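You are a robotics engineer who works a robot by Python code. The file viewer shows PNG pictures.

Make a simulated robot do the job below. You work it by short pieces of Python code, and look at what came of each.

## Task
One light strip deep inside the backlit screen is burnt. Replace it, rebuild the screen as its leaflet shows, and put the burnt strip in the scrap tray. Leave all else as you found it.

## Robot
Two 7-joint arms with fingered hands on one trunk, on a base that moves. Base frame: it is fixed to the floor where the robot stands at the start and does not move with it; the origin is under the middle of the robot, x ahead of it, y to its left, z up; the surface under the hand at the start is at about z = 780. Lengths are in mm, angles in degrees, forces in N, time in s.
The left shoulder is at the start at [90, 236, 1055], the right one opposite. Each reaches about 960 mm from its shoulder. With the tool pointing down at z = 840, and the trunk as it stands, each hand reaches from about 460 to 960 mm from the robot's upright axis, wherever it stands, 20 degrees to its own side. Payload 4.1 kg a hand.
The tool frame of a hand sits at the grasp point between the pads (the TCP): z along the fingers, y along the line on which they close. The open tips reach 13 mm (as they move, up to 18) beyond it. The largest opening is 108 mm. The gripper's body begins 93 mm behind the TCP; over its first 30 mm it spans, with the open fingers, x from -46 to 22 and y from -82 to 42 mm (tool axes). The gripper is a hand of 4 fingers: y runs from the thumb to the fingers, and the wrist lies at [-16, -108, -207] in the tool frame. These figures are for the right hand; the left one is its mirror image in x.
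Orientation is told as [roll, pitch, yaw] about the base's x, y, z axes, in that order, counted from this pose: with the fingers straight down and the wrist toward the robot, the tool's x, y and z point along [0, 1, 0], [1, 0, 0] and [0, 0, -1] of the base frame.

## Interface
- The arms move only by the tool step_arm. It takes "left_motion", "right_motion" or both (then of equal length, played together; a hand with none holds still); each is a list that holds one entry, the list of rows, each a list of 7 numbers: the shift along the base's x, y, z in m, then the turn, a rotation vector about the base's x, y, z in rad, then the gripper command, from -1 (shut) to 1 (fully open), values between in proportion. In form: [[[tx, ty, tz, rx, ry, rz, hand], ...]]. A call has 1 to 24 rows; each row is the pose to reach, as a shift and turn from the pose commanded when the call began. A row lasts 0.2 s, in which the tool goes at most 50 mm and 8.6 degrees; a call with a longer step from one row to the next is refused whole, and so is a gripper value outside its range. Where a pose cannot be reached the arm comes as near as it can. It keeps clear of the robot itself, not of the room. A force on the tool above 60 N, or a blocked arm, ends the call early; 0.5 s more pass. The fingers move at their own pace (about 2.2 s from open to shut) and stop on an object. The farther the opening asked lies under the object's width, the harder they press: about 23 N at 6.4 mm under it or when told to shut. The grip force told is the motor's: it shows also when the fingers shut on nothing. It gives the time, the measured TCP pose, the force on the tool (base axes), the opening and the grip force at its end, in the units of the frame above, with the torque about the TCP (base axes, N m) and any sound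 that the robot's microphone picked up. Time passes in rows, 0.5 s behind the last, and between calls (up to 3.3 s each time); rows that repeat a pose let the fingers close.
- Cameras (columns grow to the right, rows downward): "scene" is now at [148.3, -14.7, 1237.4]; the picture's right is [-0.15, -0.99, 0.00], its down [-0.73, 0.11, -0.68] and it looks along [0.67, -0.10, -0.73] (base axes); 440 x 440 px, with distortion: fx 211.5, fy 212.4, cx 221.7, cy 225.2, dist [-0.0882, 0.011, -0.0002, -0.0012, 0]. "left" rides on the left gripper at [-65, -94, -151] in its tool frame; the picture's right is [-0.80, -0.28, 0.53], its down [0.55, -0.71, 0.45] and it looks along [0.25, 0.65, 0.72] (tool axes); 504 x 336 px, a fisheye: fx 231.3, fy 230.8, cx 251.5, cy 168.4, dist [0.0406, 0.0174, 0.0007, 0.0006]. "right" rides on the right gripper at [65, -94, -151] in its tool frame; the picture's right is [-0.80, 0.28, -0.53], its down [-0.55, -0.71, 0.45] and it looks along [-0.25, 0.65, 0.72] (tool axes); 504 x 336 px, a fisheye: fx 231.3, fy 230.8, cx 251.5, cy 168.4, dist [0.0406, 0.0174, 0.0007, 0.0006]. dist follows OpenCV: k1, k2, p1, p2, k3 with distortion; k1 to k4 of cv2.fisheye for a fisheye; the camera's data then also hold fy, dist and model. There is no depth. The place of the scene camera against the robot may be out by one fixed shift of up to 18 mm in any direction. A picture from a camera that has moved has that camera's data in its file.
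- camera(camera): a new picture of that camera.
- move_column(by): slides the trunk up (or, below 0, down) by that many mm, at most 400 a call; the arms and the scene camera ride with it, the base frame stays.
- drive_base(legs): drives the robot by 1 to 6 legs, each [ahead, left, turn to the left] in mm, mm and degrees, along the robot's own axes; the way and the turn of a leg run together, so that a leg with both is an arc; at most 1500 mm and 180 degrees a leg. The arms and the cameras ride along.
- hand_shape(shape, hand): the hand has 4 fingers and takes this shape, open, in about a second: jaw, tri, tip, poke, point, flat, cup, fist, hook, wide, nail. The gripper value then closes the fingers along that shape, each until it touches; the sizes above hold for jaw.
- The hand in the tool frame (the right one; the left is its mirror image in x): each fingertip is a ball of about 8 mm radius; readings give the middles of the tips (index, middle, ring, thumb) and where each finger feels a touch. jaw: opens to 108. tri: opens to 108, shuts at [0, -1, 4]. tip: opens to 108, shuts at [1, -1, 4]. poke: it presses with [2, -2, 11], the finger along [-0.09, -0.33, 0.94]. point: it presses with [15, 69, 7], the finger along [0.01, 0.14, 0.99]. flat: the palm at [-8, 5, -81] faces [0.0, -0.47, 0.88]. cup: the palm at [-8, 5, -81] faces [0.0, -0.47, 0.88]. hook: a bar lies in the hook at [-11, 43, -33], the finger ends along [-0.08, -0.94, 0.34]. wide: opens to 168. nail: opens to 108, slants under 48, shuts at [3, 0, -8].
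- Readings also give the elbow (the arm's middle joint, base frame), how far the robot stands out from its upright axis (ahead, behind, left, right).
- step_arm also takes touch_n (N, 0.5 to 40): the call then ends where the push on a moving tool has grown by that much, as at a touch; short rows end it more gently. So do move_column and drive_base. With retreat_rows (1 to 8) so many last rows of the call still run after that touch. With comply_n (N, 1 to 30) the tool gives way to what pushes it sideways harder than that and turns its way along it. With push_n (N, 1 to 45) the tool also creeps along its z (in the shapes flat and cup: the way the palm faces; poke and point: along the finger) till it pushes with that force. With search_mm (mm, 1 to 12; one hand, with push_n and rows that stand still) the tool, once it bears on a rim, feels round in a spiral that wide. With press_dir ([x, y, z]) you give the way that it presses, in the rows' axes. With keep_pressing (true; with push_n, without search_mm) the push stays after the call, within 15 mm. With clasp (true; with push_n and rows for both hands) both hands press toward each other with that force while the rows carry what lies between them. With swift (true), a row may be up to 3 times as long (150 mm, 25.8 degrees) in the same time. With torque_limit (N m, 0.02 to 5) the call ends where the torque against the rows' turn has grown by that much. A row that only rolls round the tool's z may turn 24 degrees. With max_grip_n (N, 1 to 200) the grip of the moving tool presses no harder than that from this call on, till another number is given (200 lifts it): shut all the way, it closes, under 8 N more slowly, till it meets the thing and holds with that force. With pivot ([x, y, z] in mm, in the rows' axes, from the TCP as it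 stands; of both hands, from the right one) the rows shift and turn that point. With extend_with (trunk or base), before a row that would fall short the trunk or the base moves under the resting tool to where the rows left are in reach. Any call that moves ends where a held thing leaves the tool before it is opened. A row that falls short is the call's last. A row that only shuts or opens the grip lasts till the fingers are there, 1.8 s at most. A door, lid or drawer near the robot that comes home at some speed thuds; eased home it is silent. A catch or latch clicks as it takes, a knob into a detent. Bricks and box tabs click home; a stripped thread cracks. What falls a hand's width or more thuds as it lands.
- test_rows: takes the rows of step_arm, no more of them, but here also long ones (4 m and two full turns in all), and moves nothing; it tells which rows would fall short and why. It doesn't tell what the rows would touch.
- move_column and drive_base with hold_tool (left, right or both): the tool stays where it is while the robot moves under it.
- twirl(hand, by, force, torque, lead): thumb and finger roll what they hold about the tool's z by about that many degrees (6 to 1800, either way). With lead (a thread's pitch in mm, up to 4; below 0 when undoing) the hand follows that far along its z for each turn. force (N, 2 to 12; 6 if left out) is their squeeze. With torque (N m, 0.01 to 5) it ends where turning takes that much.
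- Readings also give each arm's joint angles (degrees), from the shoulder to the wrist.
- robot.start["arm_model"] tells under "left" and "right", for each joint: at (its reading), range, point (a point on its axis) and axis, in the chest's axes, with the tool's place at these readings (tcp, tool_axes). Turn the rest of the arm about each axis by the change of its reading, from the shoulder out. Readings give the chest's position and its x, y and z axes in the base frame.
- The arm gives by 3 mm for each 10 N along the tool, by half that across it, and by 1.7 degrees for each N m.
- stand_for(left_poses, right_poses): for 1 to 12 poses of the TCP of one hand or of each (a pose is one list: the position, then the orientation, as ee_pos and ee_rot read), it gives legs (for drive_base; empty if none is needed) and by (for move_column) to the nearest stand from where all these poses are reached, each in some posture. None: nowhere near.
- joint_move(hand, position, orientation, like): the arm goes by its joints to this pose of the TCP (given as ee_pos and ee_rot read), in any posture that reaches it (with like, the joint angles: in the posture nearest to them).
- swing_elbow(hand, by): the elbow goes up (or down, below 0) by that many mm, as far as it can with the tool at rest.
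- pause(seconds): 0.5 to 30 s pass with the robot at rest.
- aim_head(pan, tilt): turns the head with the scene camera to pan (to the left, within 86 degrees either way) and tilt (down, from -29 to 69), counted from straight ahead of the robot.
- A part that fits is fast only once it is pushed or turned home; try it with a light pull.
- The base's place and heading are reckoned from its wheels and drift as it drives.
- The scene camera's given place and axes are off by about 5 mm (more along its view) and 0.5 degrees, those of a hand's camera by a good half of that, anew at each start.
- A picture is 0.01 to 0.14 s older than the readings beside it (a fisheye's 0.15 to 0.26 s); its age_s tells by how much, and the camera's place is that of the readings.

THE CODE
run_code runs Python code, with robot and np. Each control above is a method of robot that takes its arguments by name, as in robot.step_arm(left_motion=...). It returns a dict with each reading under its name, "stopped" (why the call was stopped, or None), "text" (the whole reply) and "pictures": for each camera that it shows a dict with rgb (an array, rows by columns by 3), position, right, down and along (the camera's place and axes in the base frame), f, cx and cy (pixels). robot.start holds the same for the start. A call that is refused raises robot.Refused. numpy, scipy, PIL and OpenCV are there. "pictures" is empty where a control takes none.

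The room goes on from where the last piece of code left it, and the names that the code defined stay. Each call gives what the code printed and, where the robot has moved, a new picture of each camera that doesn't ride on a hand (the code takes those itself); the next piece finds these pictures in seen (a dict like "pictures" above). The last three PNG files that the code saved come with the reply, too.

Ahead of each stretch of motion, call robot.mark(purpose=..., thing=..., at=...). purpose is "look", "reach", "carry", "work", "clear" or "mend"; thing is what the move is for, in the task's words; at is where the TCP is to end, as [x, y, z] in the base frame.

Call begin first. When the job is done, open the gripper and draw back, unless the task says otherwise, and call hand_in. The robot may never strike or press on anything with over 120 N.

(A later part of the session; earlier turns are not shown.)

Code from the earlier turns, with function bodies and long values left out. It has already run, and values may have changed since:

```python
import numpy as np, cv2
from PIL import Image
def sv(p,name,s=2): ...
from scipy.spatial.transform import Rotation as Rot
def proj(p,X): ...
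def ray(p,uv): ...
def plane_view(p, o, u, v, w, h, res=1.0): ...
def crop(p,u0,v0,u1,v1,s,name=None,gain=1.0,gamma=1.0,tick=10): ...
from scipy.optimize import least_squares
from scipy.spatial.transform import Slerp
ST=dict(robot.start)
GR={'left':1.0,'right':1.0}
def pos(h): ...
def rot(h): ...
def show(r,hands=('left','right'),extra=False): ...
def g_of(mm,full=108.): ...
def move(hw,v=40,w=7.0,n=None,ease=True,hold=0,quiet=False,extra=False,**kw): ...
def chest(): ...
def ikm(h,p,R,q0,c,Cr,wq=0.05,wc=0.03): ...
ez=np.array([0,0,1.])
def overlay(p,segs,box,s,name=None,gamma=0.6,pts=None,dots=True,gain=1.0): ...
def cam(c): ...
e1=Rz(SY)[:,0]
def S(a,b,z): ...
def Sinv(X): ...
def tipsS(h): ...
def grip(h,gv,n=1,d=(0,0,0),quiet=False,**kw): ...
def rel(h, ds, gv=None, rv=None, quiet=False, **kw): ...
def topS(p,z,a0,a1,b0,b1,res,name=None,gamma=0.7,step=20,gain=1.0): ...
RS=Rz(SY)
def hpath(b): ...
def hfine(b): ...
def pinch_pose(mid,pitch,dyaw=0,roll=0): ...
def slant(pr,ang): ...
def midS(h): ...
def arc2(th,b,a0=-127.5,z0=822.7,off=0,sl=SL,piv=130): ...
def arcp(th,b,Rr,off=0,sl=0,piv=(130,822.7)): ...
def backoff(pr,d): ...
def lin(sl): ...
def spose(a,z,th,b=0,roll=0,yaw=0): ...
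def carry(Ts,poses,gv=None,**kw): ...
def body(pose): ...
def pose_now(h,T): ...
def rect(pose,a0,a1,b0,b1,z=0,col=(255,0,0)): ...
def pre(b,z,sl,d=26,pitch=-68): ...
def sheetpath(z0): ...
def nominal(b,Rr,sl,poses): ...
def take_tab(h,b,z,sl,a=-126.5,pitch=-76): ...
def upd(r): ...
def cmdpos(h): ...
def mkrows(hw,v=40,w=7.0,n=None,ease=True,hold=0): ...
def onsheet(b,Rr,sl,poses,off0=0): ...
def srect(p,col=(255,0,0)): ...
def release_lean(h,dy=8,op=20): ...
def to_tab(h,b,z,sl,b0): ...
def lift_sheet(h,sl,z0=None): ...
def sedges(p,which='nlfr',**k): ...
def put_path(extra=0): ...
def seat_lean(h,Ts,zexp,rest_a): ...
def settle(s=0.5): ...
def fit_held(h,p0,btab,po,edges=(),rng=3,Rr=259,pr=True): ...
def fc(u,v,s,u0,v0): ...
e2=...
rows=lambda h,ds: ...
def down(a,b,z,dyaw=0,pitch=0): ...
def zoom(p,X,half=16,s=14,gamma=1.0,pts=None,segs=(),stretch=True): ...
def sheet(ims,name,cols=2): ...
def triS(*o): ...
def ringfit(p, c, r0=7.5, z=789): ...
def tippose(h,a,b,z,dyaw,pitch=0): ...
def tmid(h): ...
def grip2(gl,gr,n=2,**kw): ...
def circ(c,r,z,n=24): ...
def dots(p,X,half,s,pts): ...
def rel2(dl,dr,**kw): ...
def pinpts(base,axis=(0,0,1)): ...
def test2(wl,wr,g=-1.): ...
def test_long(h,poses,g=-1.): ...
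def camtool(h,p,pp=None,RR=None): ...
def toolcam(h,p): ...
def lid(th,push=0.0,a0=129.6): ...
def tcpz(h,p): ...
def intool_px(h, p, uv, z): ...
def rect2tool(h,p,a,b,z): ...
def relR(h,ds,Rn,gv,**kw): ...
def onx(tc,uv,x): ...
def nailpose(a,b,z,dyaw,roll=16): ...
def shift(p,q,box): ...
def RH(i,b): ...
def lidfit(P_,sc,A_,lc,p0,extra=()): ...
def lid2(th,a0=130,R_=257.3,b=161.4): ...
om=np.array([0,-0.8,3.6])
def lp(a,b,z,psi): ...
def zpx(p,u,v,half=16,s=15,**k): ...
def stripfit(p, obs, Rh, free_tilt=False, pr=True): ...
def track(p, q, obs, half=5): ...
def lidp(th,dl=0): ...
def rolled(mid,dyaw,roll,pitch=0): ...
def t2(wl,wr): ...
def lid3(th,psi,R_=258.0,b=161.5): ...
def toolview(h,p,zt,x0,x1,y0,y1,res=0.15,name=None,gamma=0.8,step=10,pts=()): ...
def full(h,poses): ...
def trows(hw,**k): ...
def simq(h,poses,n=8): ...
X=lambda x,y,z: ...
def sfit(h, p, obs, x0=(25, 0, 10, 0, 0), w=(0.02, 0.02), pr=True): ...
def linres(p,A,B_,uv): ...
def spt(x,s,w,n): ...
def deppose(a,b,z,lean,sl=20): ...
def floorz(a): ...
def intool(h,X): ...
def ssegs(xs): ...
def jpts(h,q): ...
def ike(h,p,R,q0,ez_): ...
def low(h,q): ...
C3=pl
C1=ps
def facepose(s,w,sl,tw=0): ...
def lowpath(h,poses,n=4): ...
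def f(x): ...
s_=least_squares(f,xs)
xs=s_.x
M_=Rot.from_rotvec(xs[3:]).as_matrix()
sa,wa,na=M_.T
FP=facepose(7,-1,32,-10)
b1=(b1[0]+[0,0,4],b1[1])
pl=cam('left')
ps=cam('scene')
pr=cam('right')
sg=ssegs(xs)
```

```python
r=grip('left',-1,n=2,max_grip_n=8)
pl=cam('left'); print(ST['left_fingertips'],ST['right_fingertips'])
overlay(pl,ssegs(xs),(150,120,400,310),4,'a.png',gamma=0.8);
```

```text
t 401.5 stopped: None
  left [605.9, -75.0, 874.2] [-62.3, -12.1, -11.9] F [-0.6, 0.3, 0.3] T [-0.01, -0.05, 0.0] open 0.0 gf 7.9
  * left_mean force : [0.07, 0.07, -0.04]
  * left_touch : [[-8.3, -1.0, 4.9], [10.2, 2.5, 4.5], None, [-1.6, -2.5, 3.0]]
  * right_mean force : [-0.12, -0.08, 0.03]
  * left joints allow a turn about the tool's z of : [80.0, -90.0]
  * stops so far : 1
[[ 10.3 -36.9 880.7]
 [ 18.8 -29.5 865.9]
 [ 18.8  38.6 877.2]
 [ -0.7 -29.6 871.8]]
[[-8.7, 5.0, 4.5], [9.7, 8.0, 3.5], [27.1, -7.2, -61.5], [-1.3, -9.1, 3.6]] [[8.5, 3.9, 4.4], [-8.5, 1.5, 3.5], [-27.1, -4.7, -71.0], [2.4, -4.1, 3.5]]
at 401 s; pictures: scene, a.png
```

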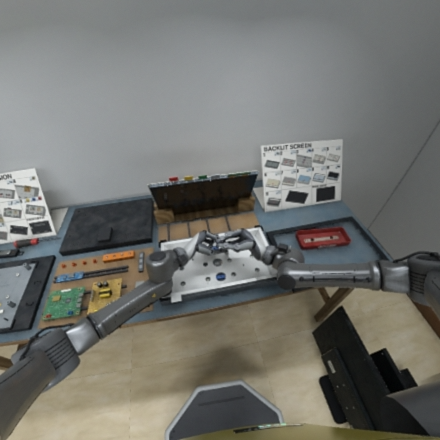

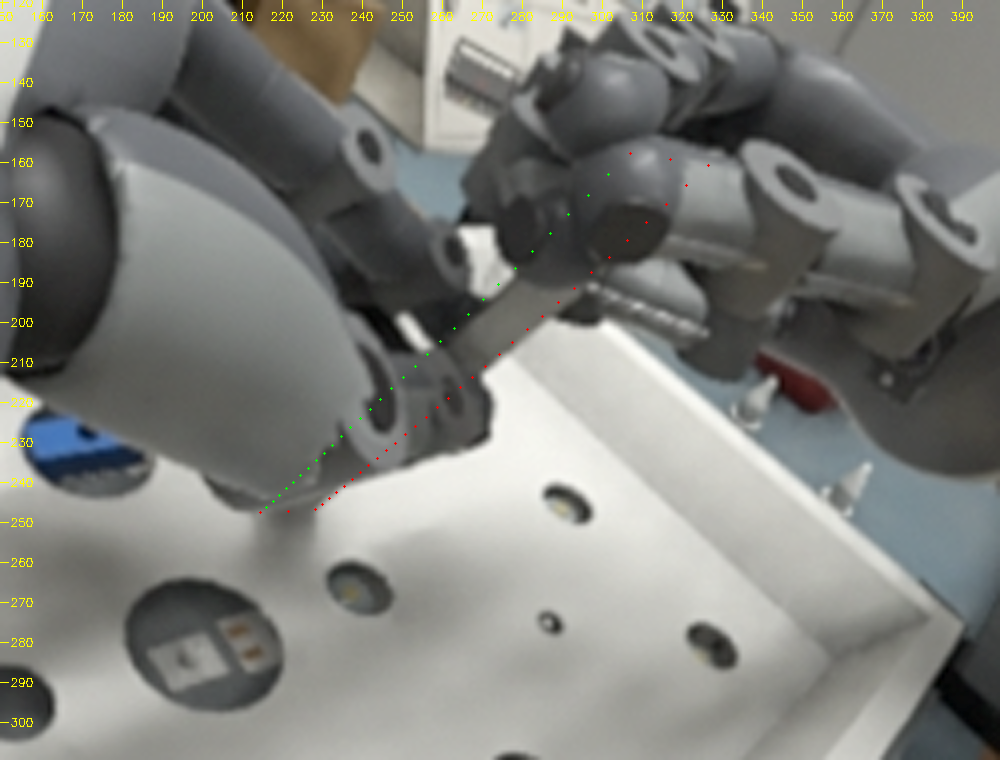

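```python
robot.mark(purpose='clear',thing='spare light strip (right hand lets go)',at=[float(k) for k in pos('right')-e2*70])
r=grip('right',g_of(27),n=1,quiet=True); print(r['stopped'],r.get('left_touch'),r.get('right_touch'),r['right_opening'])
pL,RL=pos('left'),rot('left')
hw={'right':[(pos('right')-e2*45,rot('right')),rolled((10,-120,945),0,70)],'left':[(pL+[0,0,1],RL),(pL+[0,0,35],RL)]}
print(trows(hw,v=25,w=6))
r=move(hw,v=25,w=6,hold=2)
pl=cam('left'); pr=cam('right'); sv(pl,'l.png',2); sv(pr,'r.png',2); print(ST['left_fingertips'])
```

```text
None [[-8.7, -1.0, 5.1], [10.0, 2.3, 3.5], None, [-2.1, -1.5, 2.5]] None 26.4
(7, ['every row is in reach'])
t 406.0 stopped: None
  right [613.5, -170.2, 945.8] [70.2, 0.0, 3.2] F [-0.1, 0.7, 0.1] T [-0.03, -0.04, 0.05] open 26.4 gf 0.1
  left [606.6, -73.1, 912.0] [-62.3, -12.1, -11.9] F [-0.5, -1.0, 0.4] T [0.04, -0.02, -0.01] open 0.0 gf 7.8
  * left_mean force : [-0.01, 0.16, 0.04]
  * left_touch : [[-8.8, -0.9, 4.5], [10.1, 1.0, 3.7], None, [-2.2, -1.6, 3.6]]
  * right_mean force : [-0.05, -0.14, -0.04]
  * left joints allow a turn about the tool's z of : [100.0, -190.0]
  * right joints allow a turn about the tool's z of : [190.0, -110.0]
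  * stops so far : 1
[[-9.7, 5.2, 4.9], [8.6, 6.3, 4.1], [27.3, -4.8, -70.8], [-1.3, -9.1, 3.6]]
at 406 s; pictures: scene, l.png, r.png
```

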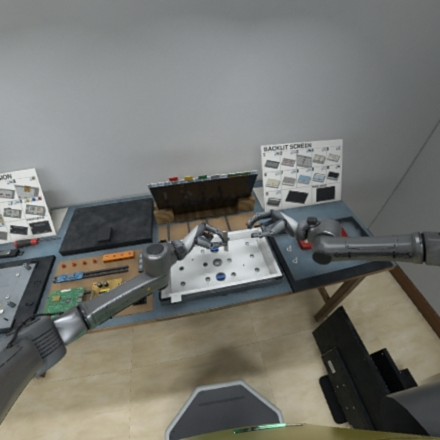

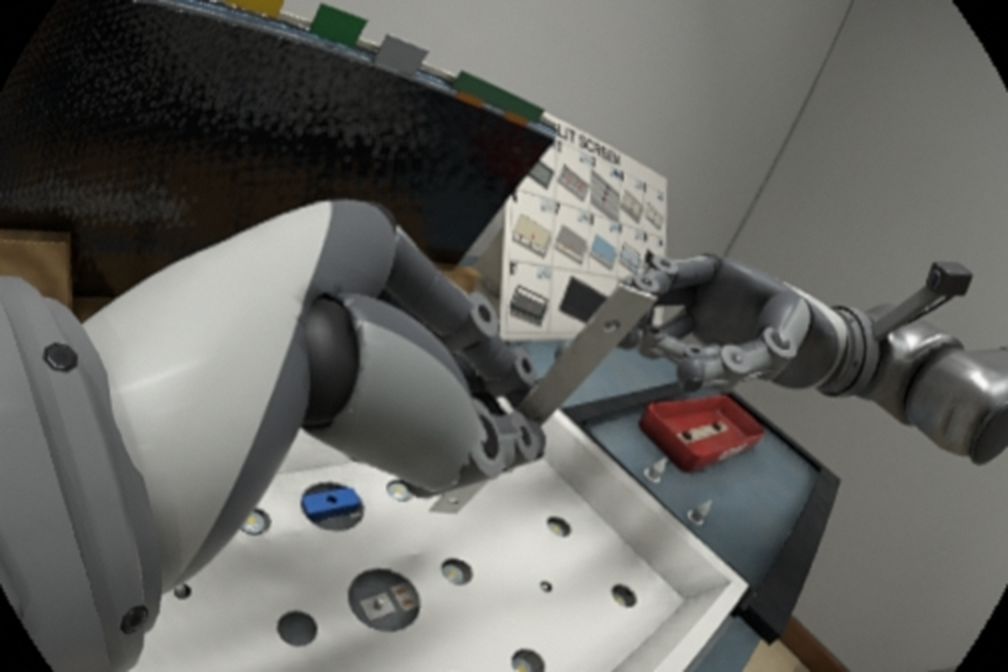

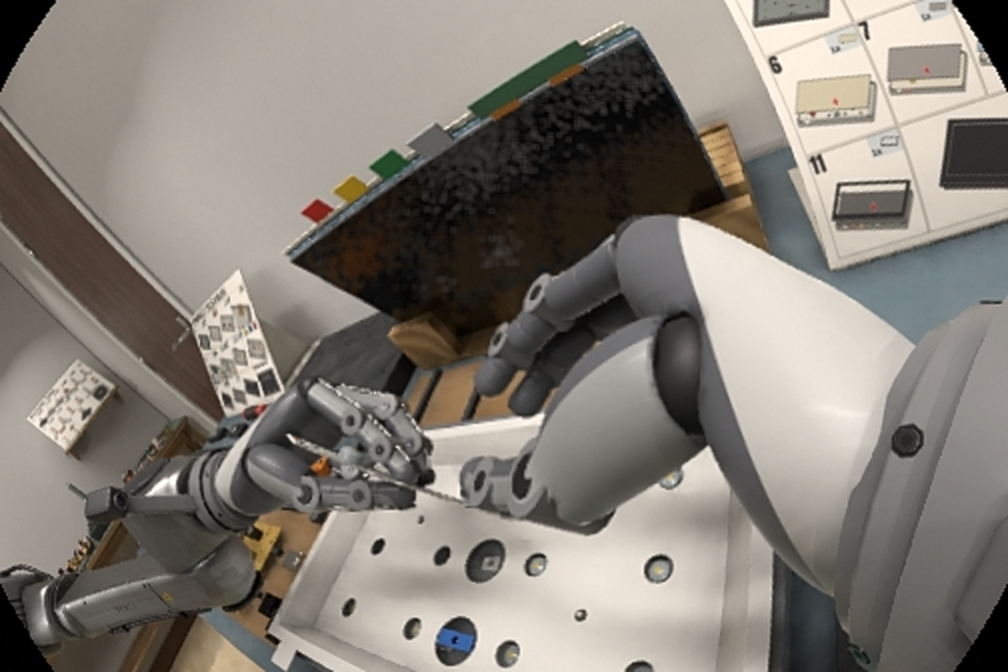

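```python
Image.fromarray(np.hstack([zpx(pl,310,160,22,13),zpx(pl,228,248,22,13)])).save('a.png')
```

```text
at 406 s; pictures: a.png
```

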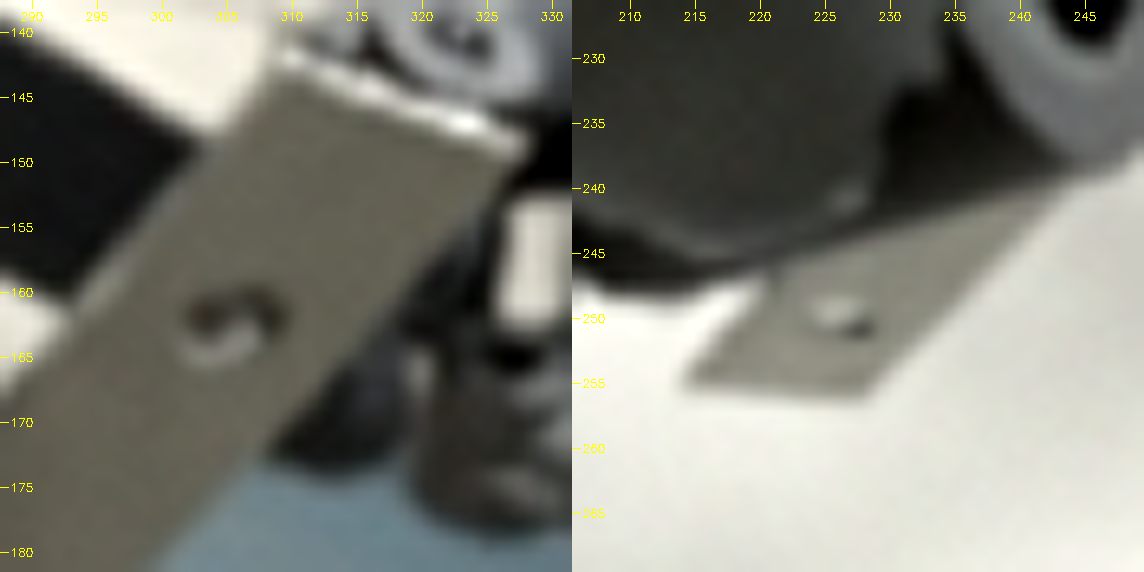

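```python
def hfit(h,p,obs,x0,pin=None):
    tc=toolcam(h,p)
    pt=lambda x,k: x[:3]+Rot.from_rotvec(x[3:6]).as_matrix()@np.array(k,float)
    def f(x):
        r=[proj(tc,pt(x,k))-np.array(uv) for k,uv in obs]
        if pin is not None: r.append([0.7*(Rot.from_rotvec(x[3:6]).as_matrix()[:,2]@(np.array(pin)-x[:3]))])
        return np.concatenate(r)
    s=least_squares(f,x0); print(s.x[:3].round(1),s.fun.round(1)); print(Rot.from_rotvec(s.x[3:]).as_matrix().T.round(3)); return s.x
R0_=FP[1].T@RS@M_
x0=np.r_[intool('left',spt(xs,0,0,0)+[0,0,36]),Rot.from_matrix(R0_).as_rotvec()]
obs=[((80,-8,-1),(309.2,142.8)),((80,8,-1),(327.3,149.7)),((65,0,-1),(305.4,162.7)),((-80,-8,-1),(214.2,255.5)),((-80,8,-1),(228.4,256.6)),((-65,0,-1),(226,250))]
xh=hfit('left',pl,obs,x0,pin=(-0.8,-1.2,3.8)); Rh=Rot.from_rotvec(xh[3:]).as_matrix()
print('pads in strip frame',[(Rh.T@(np.array(t)-xh[:3])).round(1) for t in np.array(ST['left_fingertips'])[[0,1,3]]])
def deppose(a,b,zr,lean,yaw=0,tilt=0):
    # lower edge (w=+8) at (a,b,zr); s axis to the right; leaning toward the robot
    l=np.radians(lean); s_=np.array([0,-1.,0]); w_=np.array([np.sin(l),0,-np.cos(l)]); n_=np.cross(s_,w_)
    Ms=Rot.from_euler('z',yaw,degrees=True).as_matrix()@Rot.from_euler('x',tilt,degrees=True).as_matrix()@np.c_[s_,w_,n_]
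    R=RS@Ms@Rh.T; c_=S(a,b,zr)-RS@Ms@np.array([0,8,-1]); return c_-R@xh[:3],R
D=deppose(200,47.5,792.5,25); print((RS.T@D[1]).T.round(2),Sinv(D[0]),(RS.T@D[1]@Rh).T.round(2))
for k in ((16,-108,-207),(-25,-70,-140),(51,-70,-140),(-25,60,-80),(-25,44,-140),(5,-35,-45),(5,-50,-80),(-65,-94,-151),(-9.7,5,4.9),(8.6,6.3,4.1),(-1.3,-9.1,3.6)): print(k,Sinv(D[0]+D[1]@np.array(k)).round(0))
```

```text
[ 1.8 -0.2  4.6] [-0.1 -0.   0.9 -0.2 -0.7  0.3 -0.2  0.1 -0.2 -0.3  0.5  0.4 -0.5]
[[-0.87 -0.05 -0.49]
 [-0.48 -0.1   0.87]
 [-0.09  0.99  0.06]]
pads in strip frame [array([9.6, 5.3, 6.5]), array([-6. , -4.4,  5.9]), array([ 3.6,  1.5, -8.6])]
[[-0.29  0.87  0.4 ]
 [ 0.86  0.05  0.51]
 [ 0.42  0.49 -0.76]] [196.31  43.75 803.08] [[-0.   -1.   -0.  ]
 [ 0.42  0.   -0.91]
 [ 0.91  0.    0.42]]
(16, -108, -207) [ 11. -49. 912.]
(-25, -70, -140) [ 84. -50. 864.]
(51, -70, -140) [ 62.  16. 895.]
(-25, 60, -80) [221. -14. 885.]
(-25, 44, -140) [182. -44. 922.]
(5, -35, -45) [146.  24. 822.]
(5, -50, -80) [118.   7. 841.]
(-65, -94, -151) [ 70. -91. 844.]
(-9.7, 5, 4.9) [205.  38. 798.]
(8.6, 6.3, 4.1) [201.  54. 807.]
(-1.3, -9.1, 3.6) [190.  44. 795.]
at 406 s; pictures: none, as the robot has not moved
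```

```python
q=dict(pr)
o=pos('left'); R=rot('left')
for xt in (-8,):
    im=plane_view(pr,o+R@np.array([xt,80,-200.]),R[:,2],-R[:,1],230,220,0.25); im=(255*(im/255.)**0.7).astype(np.uint8).copy()
    for z in range(-200,30,20):
        cv2.putText(im,str(z),(int((z+200)*4)-12,14),0,0.4,(255,255,0),1)
        for y in range(-140,80,20): cv2.circle(im,(int((z+200)*4),int((80-y)*4)),2,(0,255,255),-1)
    for y in range(-140,80,20): cv2.putText(im,str(y),(2,int((80-y)*4)+4),0,0.4,(255,255,0),1)
    Image.fromarray(im).save('a.png')
print(intool('left',pr['position']))
for a,b in (((179,247),(262.5,217.5)),((153.5,246.5),(243.5,221))):
    v=ray(pr,np.array(a,float))[0]; v2=ray(pl,np.array(b,float))[0]; t=np.linalg.lstsq(np.c_[v,-v2],pl['position']-pr['position'],rcond=None)[0]
    print(intool('left',pr['position']+t[0]*v).round(1),intool('left',pl['position']+t[1]*v2).round(1))
```

```text
[-238.83   -0.5   137.5 ]
[ -9.6 -16.8 -15.7] [-10.  -15.2 -16.5]
[-11.8 -29.9 -48.6] [-11.9 -29.7 -48.7]
at 406 s; pictures: a.png
```

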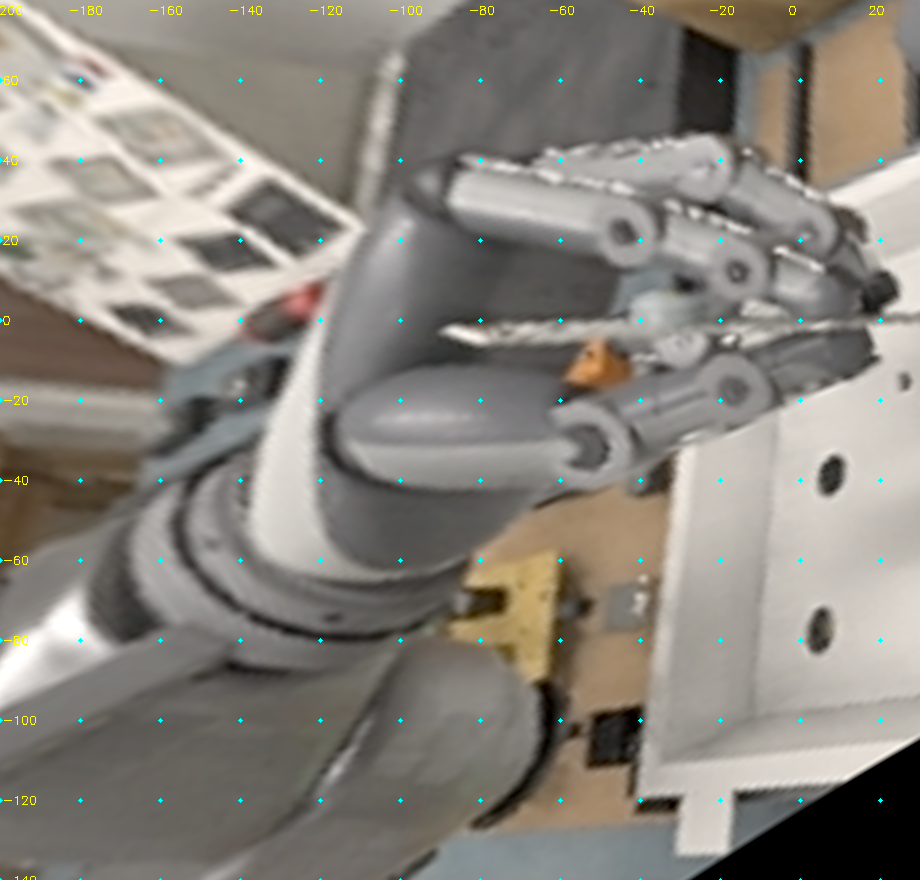

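```python
D=deppose(203,47.5,792.5,24); hov=(D[0]+ez*28-e1*4,D[1])
def midrot(R0,R1,t): return Slerp([0,1],Rot.from_matrix([R0,R1]))(t).as_matrix()
wl=[(S(55,-5,925),midrot(rot('left'),D[1],0.35)),(S(140,30,890),midrot(rot('left'),D[1],0.8)),hov]
wr=[rolled((35,-190,950),0,45),rolled((55,-235,945),0,18),rolled((65,-245,940),0,8)]
lowpath('left',wl+[D],n=2)
print(simq('right',wr))
print(trows({'left':wl,'right':wr},v=30,w=6))
print(t2(wl+[D],wr+wr[-1:]))
for w in wl: print([Sinv(w[0]+w[1]@(xh[:3]+Rh@np.array([s,0,0]))).round(0) for s in (80,-80)])
```

```text
[ 47.  37. -81.  92. -22. -21. 138.] [[-95.0, 190.0, 931.0], [-53.0, 151.0, 1059.0]] [ -71.  168. 1021.]
[ 58.  37. -91.  99.  -8. -44. 128.] [[-112.0, 157.0, 972.0], [-56.0, 111.0, 1091.0]] [ -79.  130. 1061.]
[ 65.  29. -96.  94.   3. -65. 118.] [[-107.0, 102.0, 975.0], [-40.0, 49.0, 1085.0]] [ -68.   71. 1062.]
[  68.   18. -100.   78.   10.  -80.  110.] [[-84.0, 40.0, 948.0], [-13.0, -18.0, 1054.0]] [ -43.    6. 1035.]
[  67.    9. -104.   61.   12.  -80.  107.] [[-58.0, 13.0, 906.0], [13.0, -48.0, 1009.0]] [-17. -22. 992.]
[  65.   -6. -114.   29.   20.  -71.  102.] [[-29.0, -12.0, 858.0], [42.0, -75.0, 961.0]] [ 12. -48. 944.]
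[  64.  -11. -127.   20.   32.  -65.  104.] [[-28.0, -10.0, 846.0], [43.0, -75.0, 946.0]] [ 13. -48. 930.]
[  65.  -13. -145.   19.   49.  -62.  107.] [[-30.0, -2.0, 836.0], [42.0, -74.0, 931.0]] [ 12. -44. 919.]
[([48.0, 71.0, -76.0, 106.0, 59.0, -8.0, 73.0], np.float64(0.0)), ([53.0, 70.0, -76.0, 107.0, 44.0, -33.0, 74.0], np.float64(0.0)), ([56.0, 67.0, -78.0, 106.0, 40.0, -42.0, 74.0], np.float64(0.0))]
(18, ['every row is in reach'])
['left hand would fall short: row 4 (row 4: joint 3 at its end (1 is at the shoulder); short by 9.0 mm and 0.0 degrees; the last pose is in reach with t']
[array([ 31., -43., 987.]), array([ 81.,  31., 854.])]
[array([129., -43., 910.]), array([153., 108., 862.])]
[array([197., -33., 828.]), array([197., 128., 828.])]
at 406 s; pictures: scene
```

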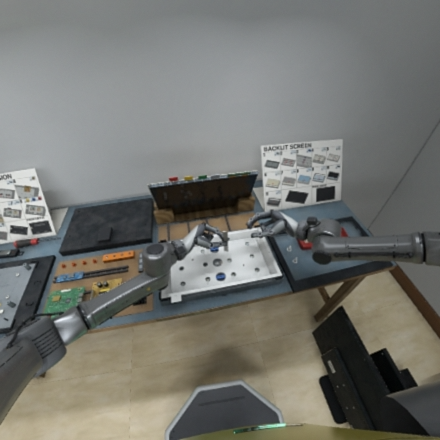

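```python
def endq(h,poses):
    return simq(h,poses,n=3)[-1]
for tilt,yaw in ((0,-8),(-8,0),(-12,0),(-8,-5),(-12,-5),(-16,0)):
    D=deppose(203,53,792.5,24,yaw,tilt); hov=(D[0]+ez*30-e1*4,D[1])
    wl=[(S(55,0,925),midrot(rot('left'),D[1],0.35)),(S(140,35,890),midrot(rot('left'),D[1],0.8)),hov]
    q_,e=endq('left',wl+[D]); print(tilt,yaw,q_,e,low('left',np.array(q_)),[Sinv(D[0]+D[1]@(xh[:3]+Rh@np.array([s,8,0]))).round(0).tolist() for s in (80,-80)],t2(wl+[D],wr+wr[-1:])[0][:90])
for yaw in (0,-5,-8):
    w=[rolled((120,0,880),yaw,0),rolled((195,66,830),yaw,0,-2.5),rolled((195,66,793.5),yaw,0,-2.5)]; print(yaw,endq('right',wr+w))
```

```text
0 -8 [63.0, -2.0, -116.0, 33.0, 13.0, -65.0, 106.0] 0.1 [[-28.0, 31.0, 835.0], [34.0, -47.0, 933.0]] [[193.0, -26.0, 793.0], [215.0, 132.0, 793.0]] every row is in reach
-8 0 [63.0, -4.0, -114.0, 29.0, 20.0, -66.0, 110.0] 0.1 [[-22.0, 16.0, 844.0], [53.0, -45.0, 945.0]] [[204.0, -26.0, 804.0], [204.0, 132.0, 782.0]] every row is in reach
-12 0 [63.0, -1.0, -110.0, 35.0, 16.0, -66.0, 113.0] 0.0 [[-27.0, 20.0, 848.0], [48.0, -41.0, 949.0]] [[204.0, -25.0, 810.0], [204.0, 131.0, 776.0]] every row is in reach
-8 -5 [63.0, 1.0, -112.0, 38.0, 13.0, -66.0, 111.0] 0.0 [[-30.0, 36.0, 841.0], [39.0, -35.0, 939.0]] [[197.0, -26.0, 804.0], [211.0, 132.0, 782.0]] every row is in reach
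-12 -5 [63.0, 3.0, -109.0, 42.0, 11.0, -65.0, 113.0] 0.0 [[-33.0, 37.0, 848.0], [37.0, -32.0, 948.0]] [[197.0, -25.0, 810.0], [211.0, 131.0, 776.0]] every row is in reach
-16 0 [63.0, 2.0, -107.0, 40.0, 13.0, -66.0, 116.0] 0.0 [[-27.0, 28.0, 854.0], [47.0, -33.0, 956.0]] [[204.0, -24.0, 815.0], [204.0, 130.0, 771.0]] every row is in reach
0 ([64.0, 8.0, -89.0, 45.0, 33.0, -43.0, 79.0], np.float64(0.0))
-5 ([64.0, 6.0, -89.0, 43.0, 32.0, -46.0, 83.0], np.float64(0.0))
-8 ([64.0, 5.0, -89.0, 42.0, 32.0, -48.0, 85.0], np.float64(0.0))
at 406 s; pictures: scene
```

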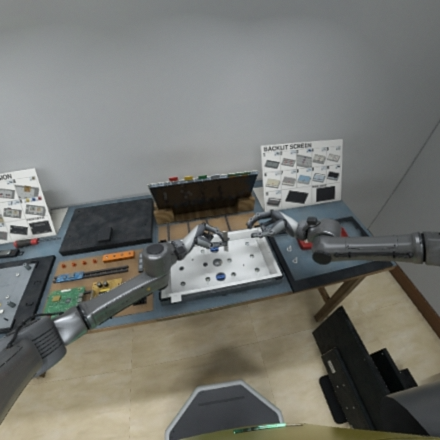

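```python
D=deppose(204,53,792.5,24,-7,-2); hov=(D[0]+ez*24-e1*2,D[1])
wl=[(S(55,0,925),midrot(rot('left'),D[1],0.35)),(S(145,37,885),midrot(rot('left'),D[1],0.8)),hov]
print(trows({'left':wl,'right':wr},v=30,w=6))
robot.mark(purpose='carry',thing='spare light strip (onto its rails, lenses up)',at=[float(k) for k in D[0]])
r=move({'left':wl,'right':wr},v=30,w=6,hold=2)
pl=cam('left'); pr=cam('right'); print(ST['left_fingertips'],ST['left_joint angles'],low('left',np.array(ST['left_joint angles'])))
hp=lambda k: pos('left')+rot('left')@(xh[:3]+Rh@np.array(k,float))
sg=[(hp((80,8,-1)),hp((-80,8,-1))),(hp((80,-8,-1)),hp((-80,-8,-1)),(0,255,0))]+[(S(150,b,792.5),S(245,b,792.5),(0,255,255)) for b in (5,90)]
overlay(pl,sg,(130,100,400,310),4,'a.png',gamma=0.7); sv(pr,'r.png',2)
print([Sinv(hp(k)).round(1) for k in ((80,8,-1),(-80,8,-1))],tipsS('left'))
```

```text
(17, ['every row is in reach'])
t 411.1 stopped: None
  left [789.6, 15.0, 827.0] [25.5, -29.1, 1.0] F [0.9, -0.1, -0.7] T [-0.01, 0.0, 0.0] open 0.0 gf 7.8
  right [675.4, -288.6, 943.0] [7.5, 0.2, 3.4] F [0.0, 1.2, 0.4] T [0.0, 0.01, 0.01] open 26.4 gf 0.0
  * left_mean force : [0.05, 0.06, -0.22]
  * left_touch : [[-9.6, -0.8, 4.1], [10.0, 0.5, 2.4], None, [-2.3, -1.7, 2.4]]
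  * right_mean force : [0.13, -0.3, -0.03]
  * left joints allow a turn about the tool's z of : [80.0, -20.0]
  * right joints allow a turn about the tool's z of : [130.0, -30.0]
  * stops so far : 1
[[-9.3, 5.0, 4.2], [8.6, 6.3, 4.1], [27.3, -4.8, -70.8], [-1.3, -9.1, 3.6]] [69.7, 2.9, -119.9, 47.7, 19.7, -71.4, 110.6] [[-35.0, 34.0, 862.0], [30.0, -49.0, 954.0]]
[array([192. , -25.8, 819. ]), array([210.7, 133. , 813.5])] [[205.4  43.7 822.6]
 [203.5  60.  830.1]
 [156.4  46.6 890.8]
 [191.5  51.3 819.2]]
at 411 s; pictures: scene, a.png, r.png
```

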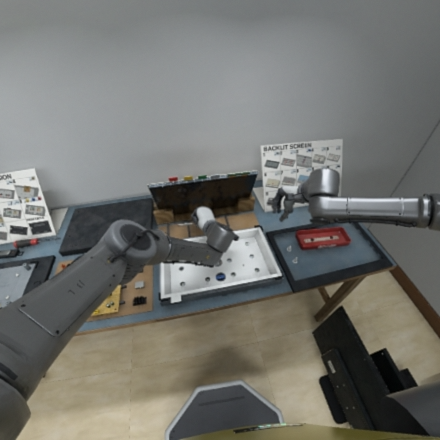

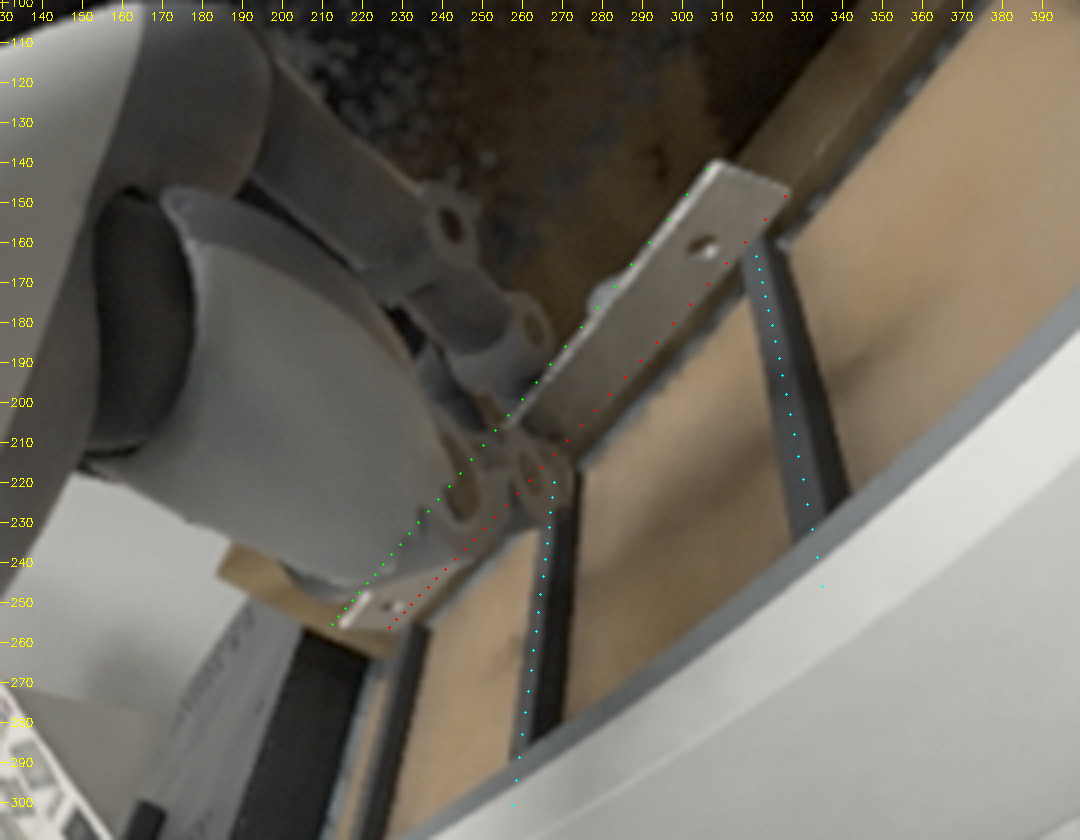

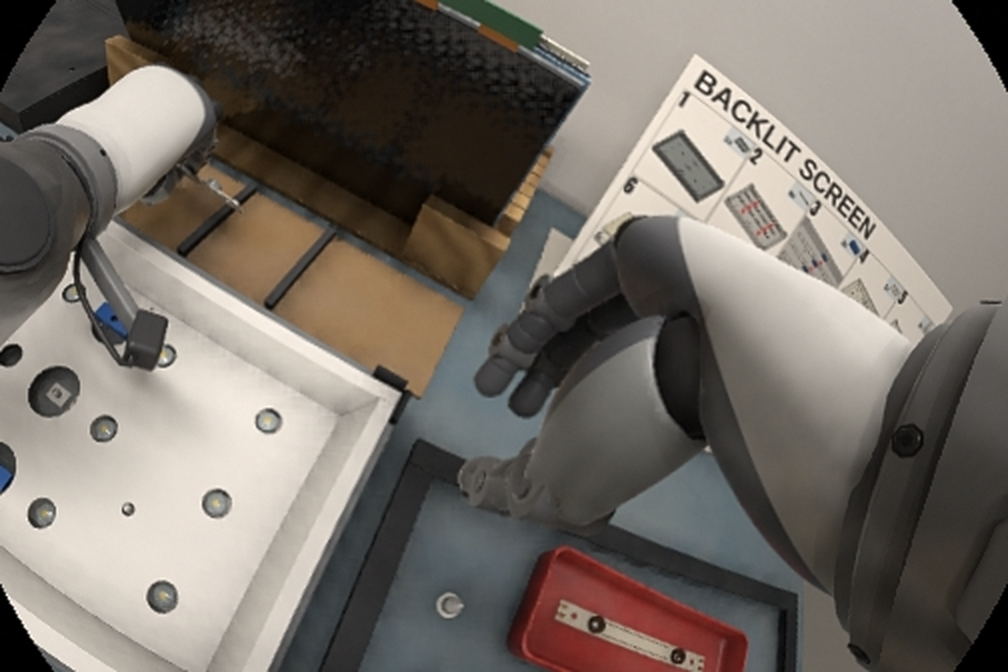

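```python
d=e1*2
r=rel('left',[d*.5+[0,0,-4],d+[0,0,-9],d+[0,0,-14],d+[0,0,-18],d+[0,0,-21],d+[0,0,-23],d+[0,0,-23.5],d+[0,0,-23.5],d+[0,0,-23.5]],touch_n=2.5)
pl=cam('left')
sg=[(hp((80,8,-1)),hp((-80,8,-1))),(hp((80,-8,-1)),hp((-80,-8,-1)),(0,255,0))]+[(S(150,b,792.5),S(245,b,792.5),(0,255,255)) for b in (5,90)]
overlay(pl,sg,(170,110,370,290),5,'a.png',gamma=0.7)
print([Sinv(hp(k)).round(1) for k in ((80,8,-1),(-80,8,-1))],low('left',np.array(ST['left_joint angles'])))
```

```text
t 413.0 stopped: stopped in row 7 (left hand): the force on the tool changed by as much as was asked; the commanded pose now lies on the row's line, as far along as the tool got
  left [792.1, 16.0, 804.7] [25.5, -29.1, 1.0] F [-0.6, -0.4, -0.1] T [-0.02, 0.0, 0.04] open 0.0 gf 7.5
  * left_touch : [[-9.9, -0.6, 3.9], [10.4, 1.5, 3.1], None, [-1.9, -1.6, 3.2]]
  * left joints allow a turn about the tool's z of : [80.0, -10.0]
  * stops so far : 1
  * stopped in row 7 (left hand) : the force on the tool changed by as much as was asked; the commanded pose now lies on the row's line, as far along as the tool got
[[208.3  44.4 799.5]
 [206.2  62.4 808.8]
 [158.9  47.4 868.5]
 [194.   52.1 796.9]]
[array([194.6, -24.9, 796.7]), array([213.3, 133.9, 791.2])] [[-34.0, 33.0, 841.0], [31.0, -49.0, 933.0]]
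at 413 s; pictures: scene, a.png
```

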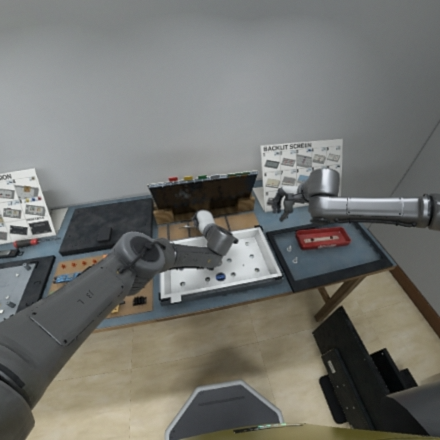

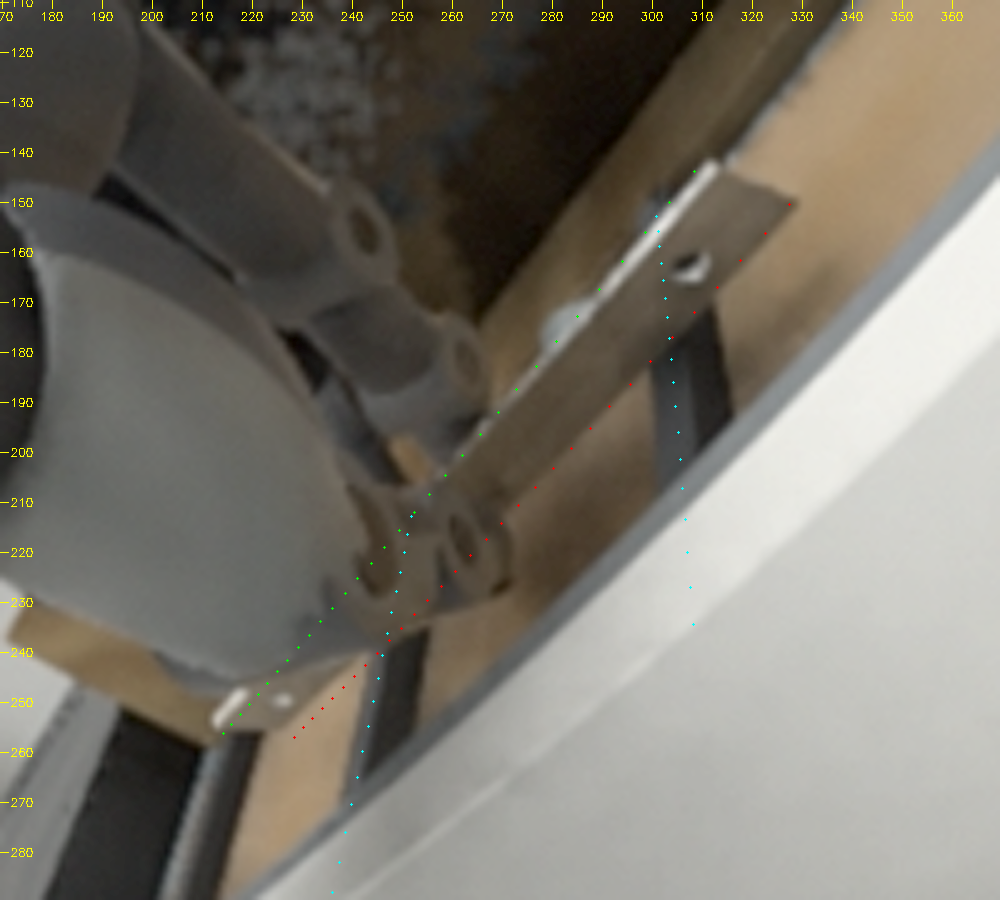

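```python
R=rot('left'); rvf=np.radians(8)*e2+np.radians(-8)*e1
Rn=Rot.from_rotvec(rvf).as_matrix()@R; print((RS.T@R).T.round(2),(RS.T@Rn).T.round(2))
ds=[np.zeros(3),-0.5*e1+0.3*ez,-1.5*e1+1*ez,-3*e1+2*ez,-4.5*e1+2.5*ez,-4.5*e1+2.5*ez]; fr=[0,0.1,0.35,0.7,1,1]; gv=[g_of(k) for k in (4,8,13,19,24,24)]
rows=[[*map(float,d/1000),*map(float,rvf*k),g] for d,k,g in zip(ds,fr,gv)]
print(robot.test_rows(left_motion=[rows])['text'][:200])
robot.mark(purpose='clear',thing='spare light strip (let it settle on the rails)',at=[float(k) for k in pos('left')+ds[-1]])
r=upd(robot.step_arm(left_motion=[rows],pivot=[float(k) for k in R@om])); GR['left']=gv[-1]; show(r,['left']); print(tipsS('left'))
pl=cam('left'); pr=cam('right')
crop(pl,170,110,370,290,5,'a.png',gamma=0.7); crop(pr,40,50,180,160,7,'b.png',gamma=0.7);
```

```text
[[-0.17  0.91  0.38]
 [ 0.87 -0.04  0.49]
 [ 0.46  0.41 -0.79]] [[-0.13  0.96  0.27]
 [ 0.93  0.02  0.36]
 [ 0.34  0.29 -0.89]]
every row is in reach
left fingertips at the last pose, as now bent (base frame): [[795.0, 7.0, 803.0], [793.0, 26.0, 809.0], [755.0, 18.0, 877.0], [781.0, 14.0, 802.0]]
t 414.9 stopped: None
  left [788.1, 17.1, 809.6] [16.4, -21.1, 4.9] F [-0.8, -0.1, -0.1] T [0.0, -0.03, 0.01] open 23.7 gf 0.0
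  * left joints allow a turn about the tool's z of : [70.0, -20.0]
  * stops so far : 1
[[217.7  46.1 811. ]
 [214.9  64.  815.3]
 [165.6  61.  867.5]
 [178.6  54.1 799.7]]
at 415 s; pictures: scene, a.png, b.png
```

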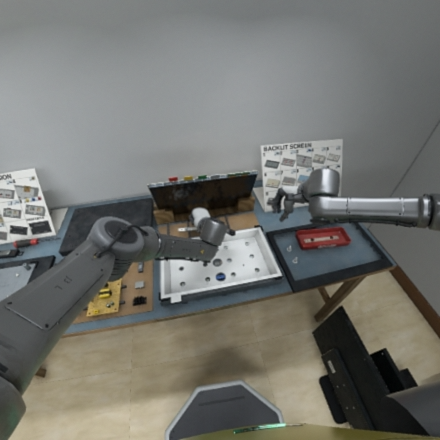

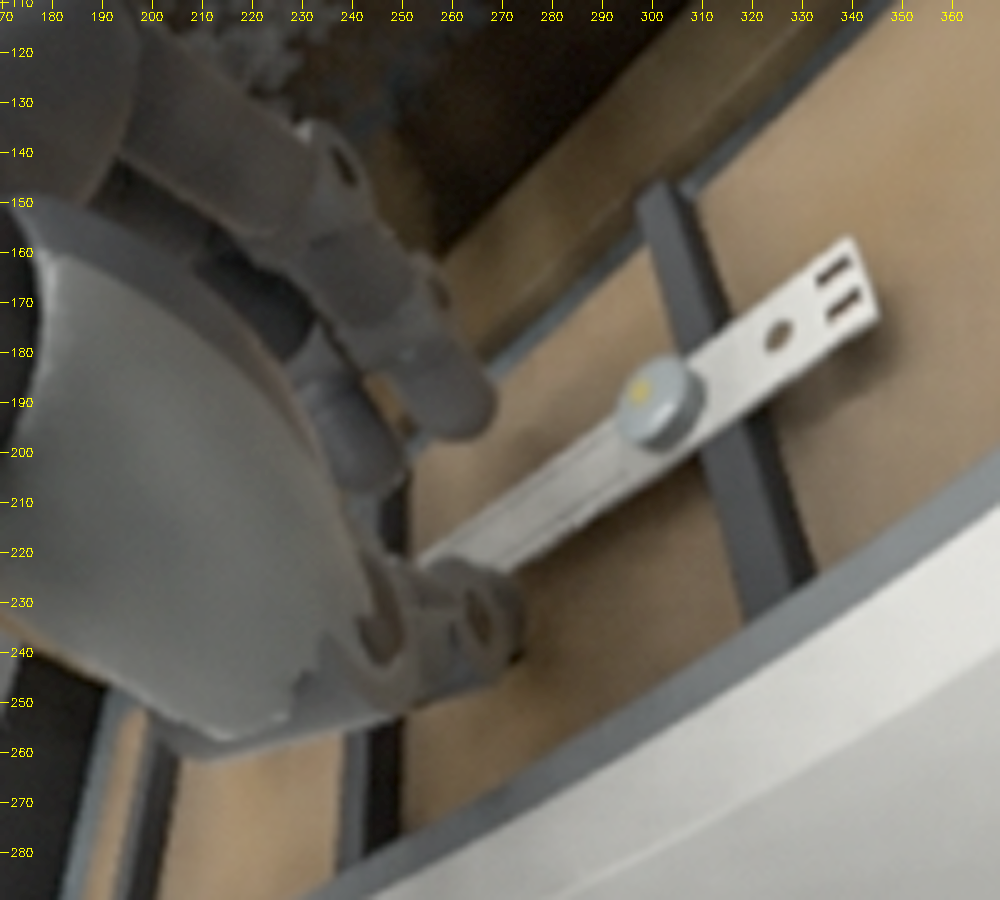

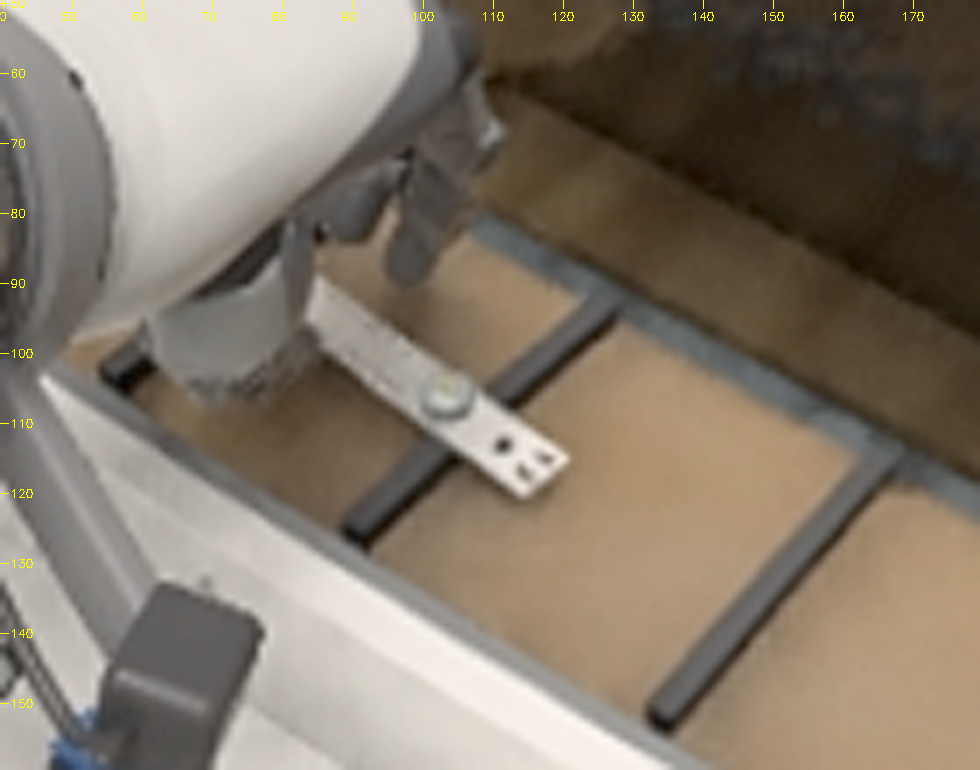

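```python
topS(pl,794.5,160,240,-45,90,0.15,'a.png',gamma=0.7,step=10)
print(pre(160,822,-14)[0],Sinv(pre(160,822,-14)[0]))
pL,RL=pos('left'),rot('left')
wl=[(pL+ez*28-e1*3,RL),rolled((120,100,880),0,0,-22),rolled((-40,160,900),0,-8,-35),slant(pinch_pose((-160,163,875),-55),-14),pre(160,822,-14)]
pR,RR=pos('right'),rot('right')
wr=[(pR,RR),rolled((70,-225,938),0,6),rolled((120,-90,900),-3,2),rolled((170,30,855),-6,0),rolled((193,62,826),-7,0)]
lowpath('left',wl,n=2)
print(trows({'left':wl,'right':wr},v=40,w=7))
```

```text
[432.86 104.08 825.55] [-153.24  160.87  825.55]
[  71.    8. -113.   54.   23.  -65.  109.] [[-24.0, 44.0, 891.0], [55.0, -22.0, 985.0]] [ 22.   5. 974.]
[  72.   10. -113.   58.   23.  -67.  109.] [[-26.0, 44.0, 905.0], [53.0, -22.0, 1000.0]] [ 20.   5. 988.]
[  72.   23. -110.   79.   14.  -70.  118.] [[-61.0, 104.0, 931.0], [10.0, 29.0, 1025.0]] [ -20.   61. 1014.]
[  71.   33. -109.   94.    4.  -69.  124.] [[-94.0, 162.0, 951.0], [-33.0, 83.0, 1048.0]] [ -59.  116. 1035.]
[  66.   40. -112.  109.  -12.  -81.  130.] [[-178.0, 212.0, 938.0], [-136.0, 124.0, 1038.0]] [-154.  161. 1022.]
[  58.   45. -115.  118.  -29.  -91.  132.] [[-261.0, 256.0, 921.0], [-236.0, 169.0, 1027.0]] [-246.  205. 1007.]
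[  42.   44. -110.  115.  -51.  -95.  127.] [[-322.0, 260.0, 866.0], [-318.0, 188.0, 986.0]] [-320.  218.  956.]
[  28.   42. -104.  108.  -73.  -94.  127.] [[-375.0, 268.0, 812.0], [-394.0, 202.0, 934.0]] [-386.  230.  902.]
[  23.   39. -100.   98.  -81.  -92.  131.] [[-363.0, 272.0, 762.0], [-397.0, 197.0, 875.0]] [-383.  228.  850.]
[ 20.  36. -95.  86. -88. -92. 137.] [[-349.0, 277.0, 715.0], [-396.0, 190.0, 814.0]] [-376.  227.  799.]
(14, ['every row is in reach'])
at 415 s; pictures: scene, a.png
```

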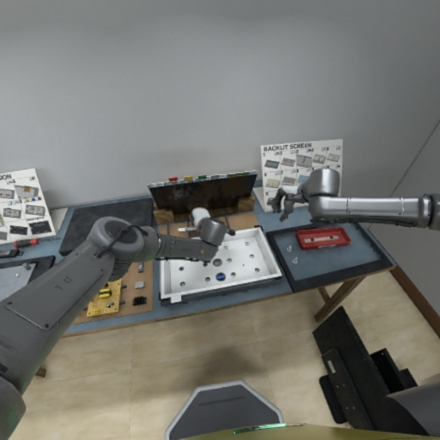

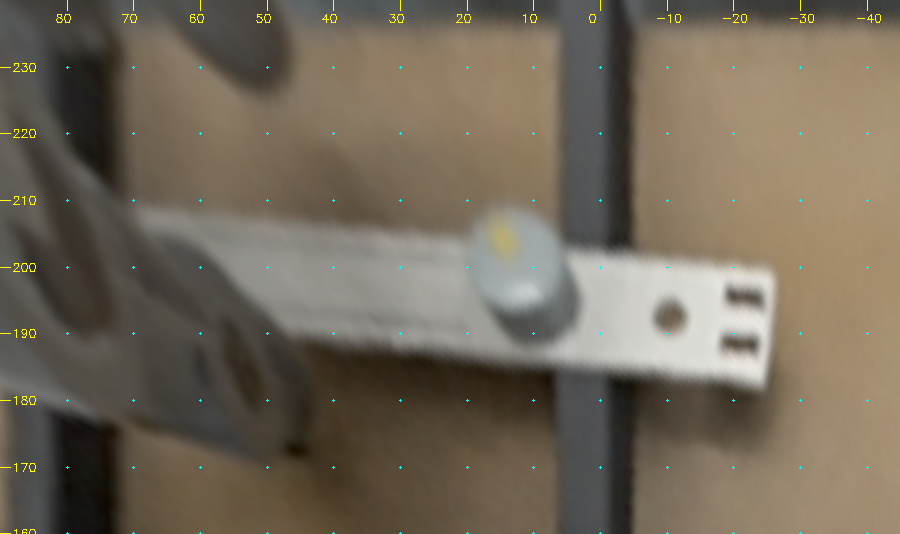

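```python
wl=[(*wl[0],g_of(24)),(*wl[1],g_of(20)),(*wl[2],g_of(18)),(*wl[3],g_of(18)),(*wl[4],g_of(18))]
wr=[(pR,RR,g_of(26)),(*rolled((70,-225,938),0,6),g_of(26)),(*rolled((120,-90,900),-3,2),g_of(24)),(*rolled((170,30,850),-5.5,0),g_of(22)),(*rolled((194,63,818),-5.5,0),g_of(22))]
print(trows({'left':wl,'right':wr},v=[14,35,40,40,22],w=7))
robot.mark(purpose='reach',thing='spare light strip (right) and reflector tab (left)',at=[float(k) for k in wr[-1][0]])
r=move({'left':wl,'right':wr},v=[14,35,40,40,22],w=7,hold=2)
pr=cam('right'); pl=cam('left'); zt=tcpz('right',pr); print(zt,Sinv(pos('right')),tipsS('left'),ST['left_joint angles'])
T=np.array(ST['right_fingertips']); print(T)
toolview('right',pr,zt-794.5,-100,90,-45,40,0.17,'a.png',pts=[(t[0],t[1],8) for t in T[[0,1,3]]]); sv(pl,'l.png',2); sv(pr,'r.png',2)
```

```text
(17, ['every row is in reach'])
t 419.6 stopped: None
  left [432.6, 102.9, 823.3] [-14.1, -68.4, 3.6] F [-0.7, -0.5, -1.1] T [-0.04, -0.01, 0.01] open 17.0 gf 0.2
  right [786.2, 27.1, 823.1] [0.0, 0.1, -2.3] F [-0.4, -1.0, 0.0] T [-0.01, 0.0, -0.03] open 23.4 gf 0.1
  * left_mean force : [-0.2, 0.06, -0.32]
  * right_mean force : [0.25, 0.19, -0.19]
  * left joints allow a turn about the tool's z of : [260.0, -70.0]
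  * right joints allow a turn about the tool's z of : [30.0, -40.0]
  * stops so far : 1
823.0180845598495 [194.88  62.95 823.1 ] [[-145.5  148.8  838.5]
 [-141.1  167.6  836.3]
 [-205.1  200.1  835.8]
 [-157.4  159.7  805.6]] [25.6, 34.2, -104.7, 85.7, -82.6, -99.1, 137.0]
[[  9.3  19.3   4. ]
 [ -9.3  19.2   3.7]
 [-26.7  -7.4 -59.7]
 [ -1.2 -20.5   2.7]]
at 420 s; pictures: scene, a.png, l.png, r.png
```

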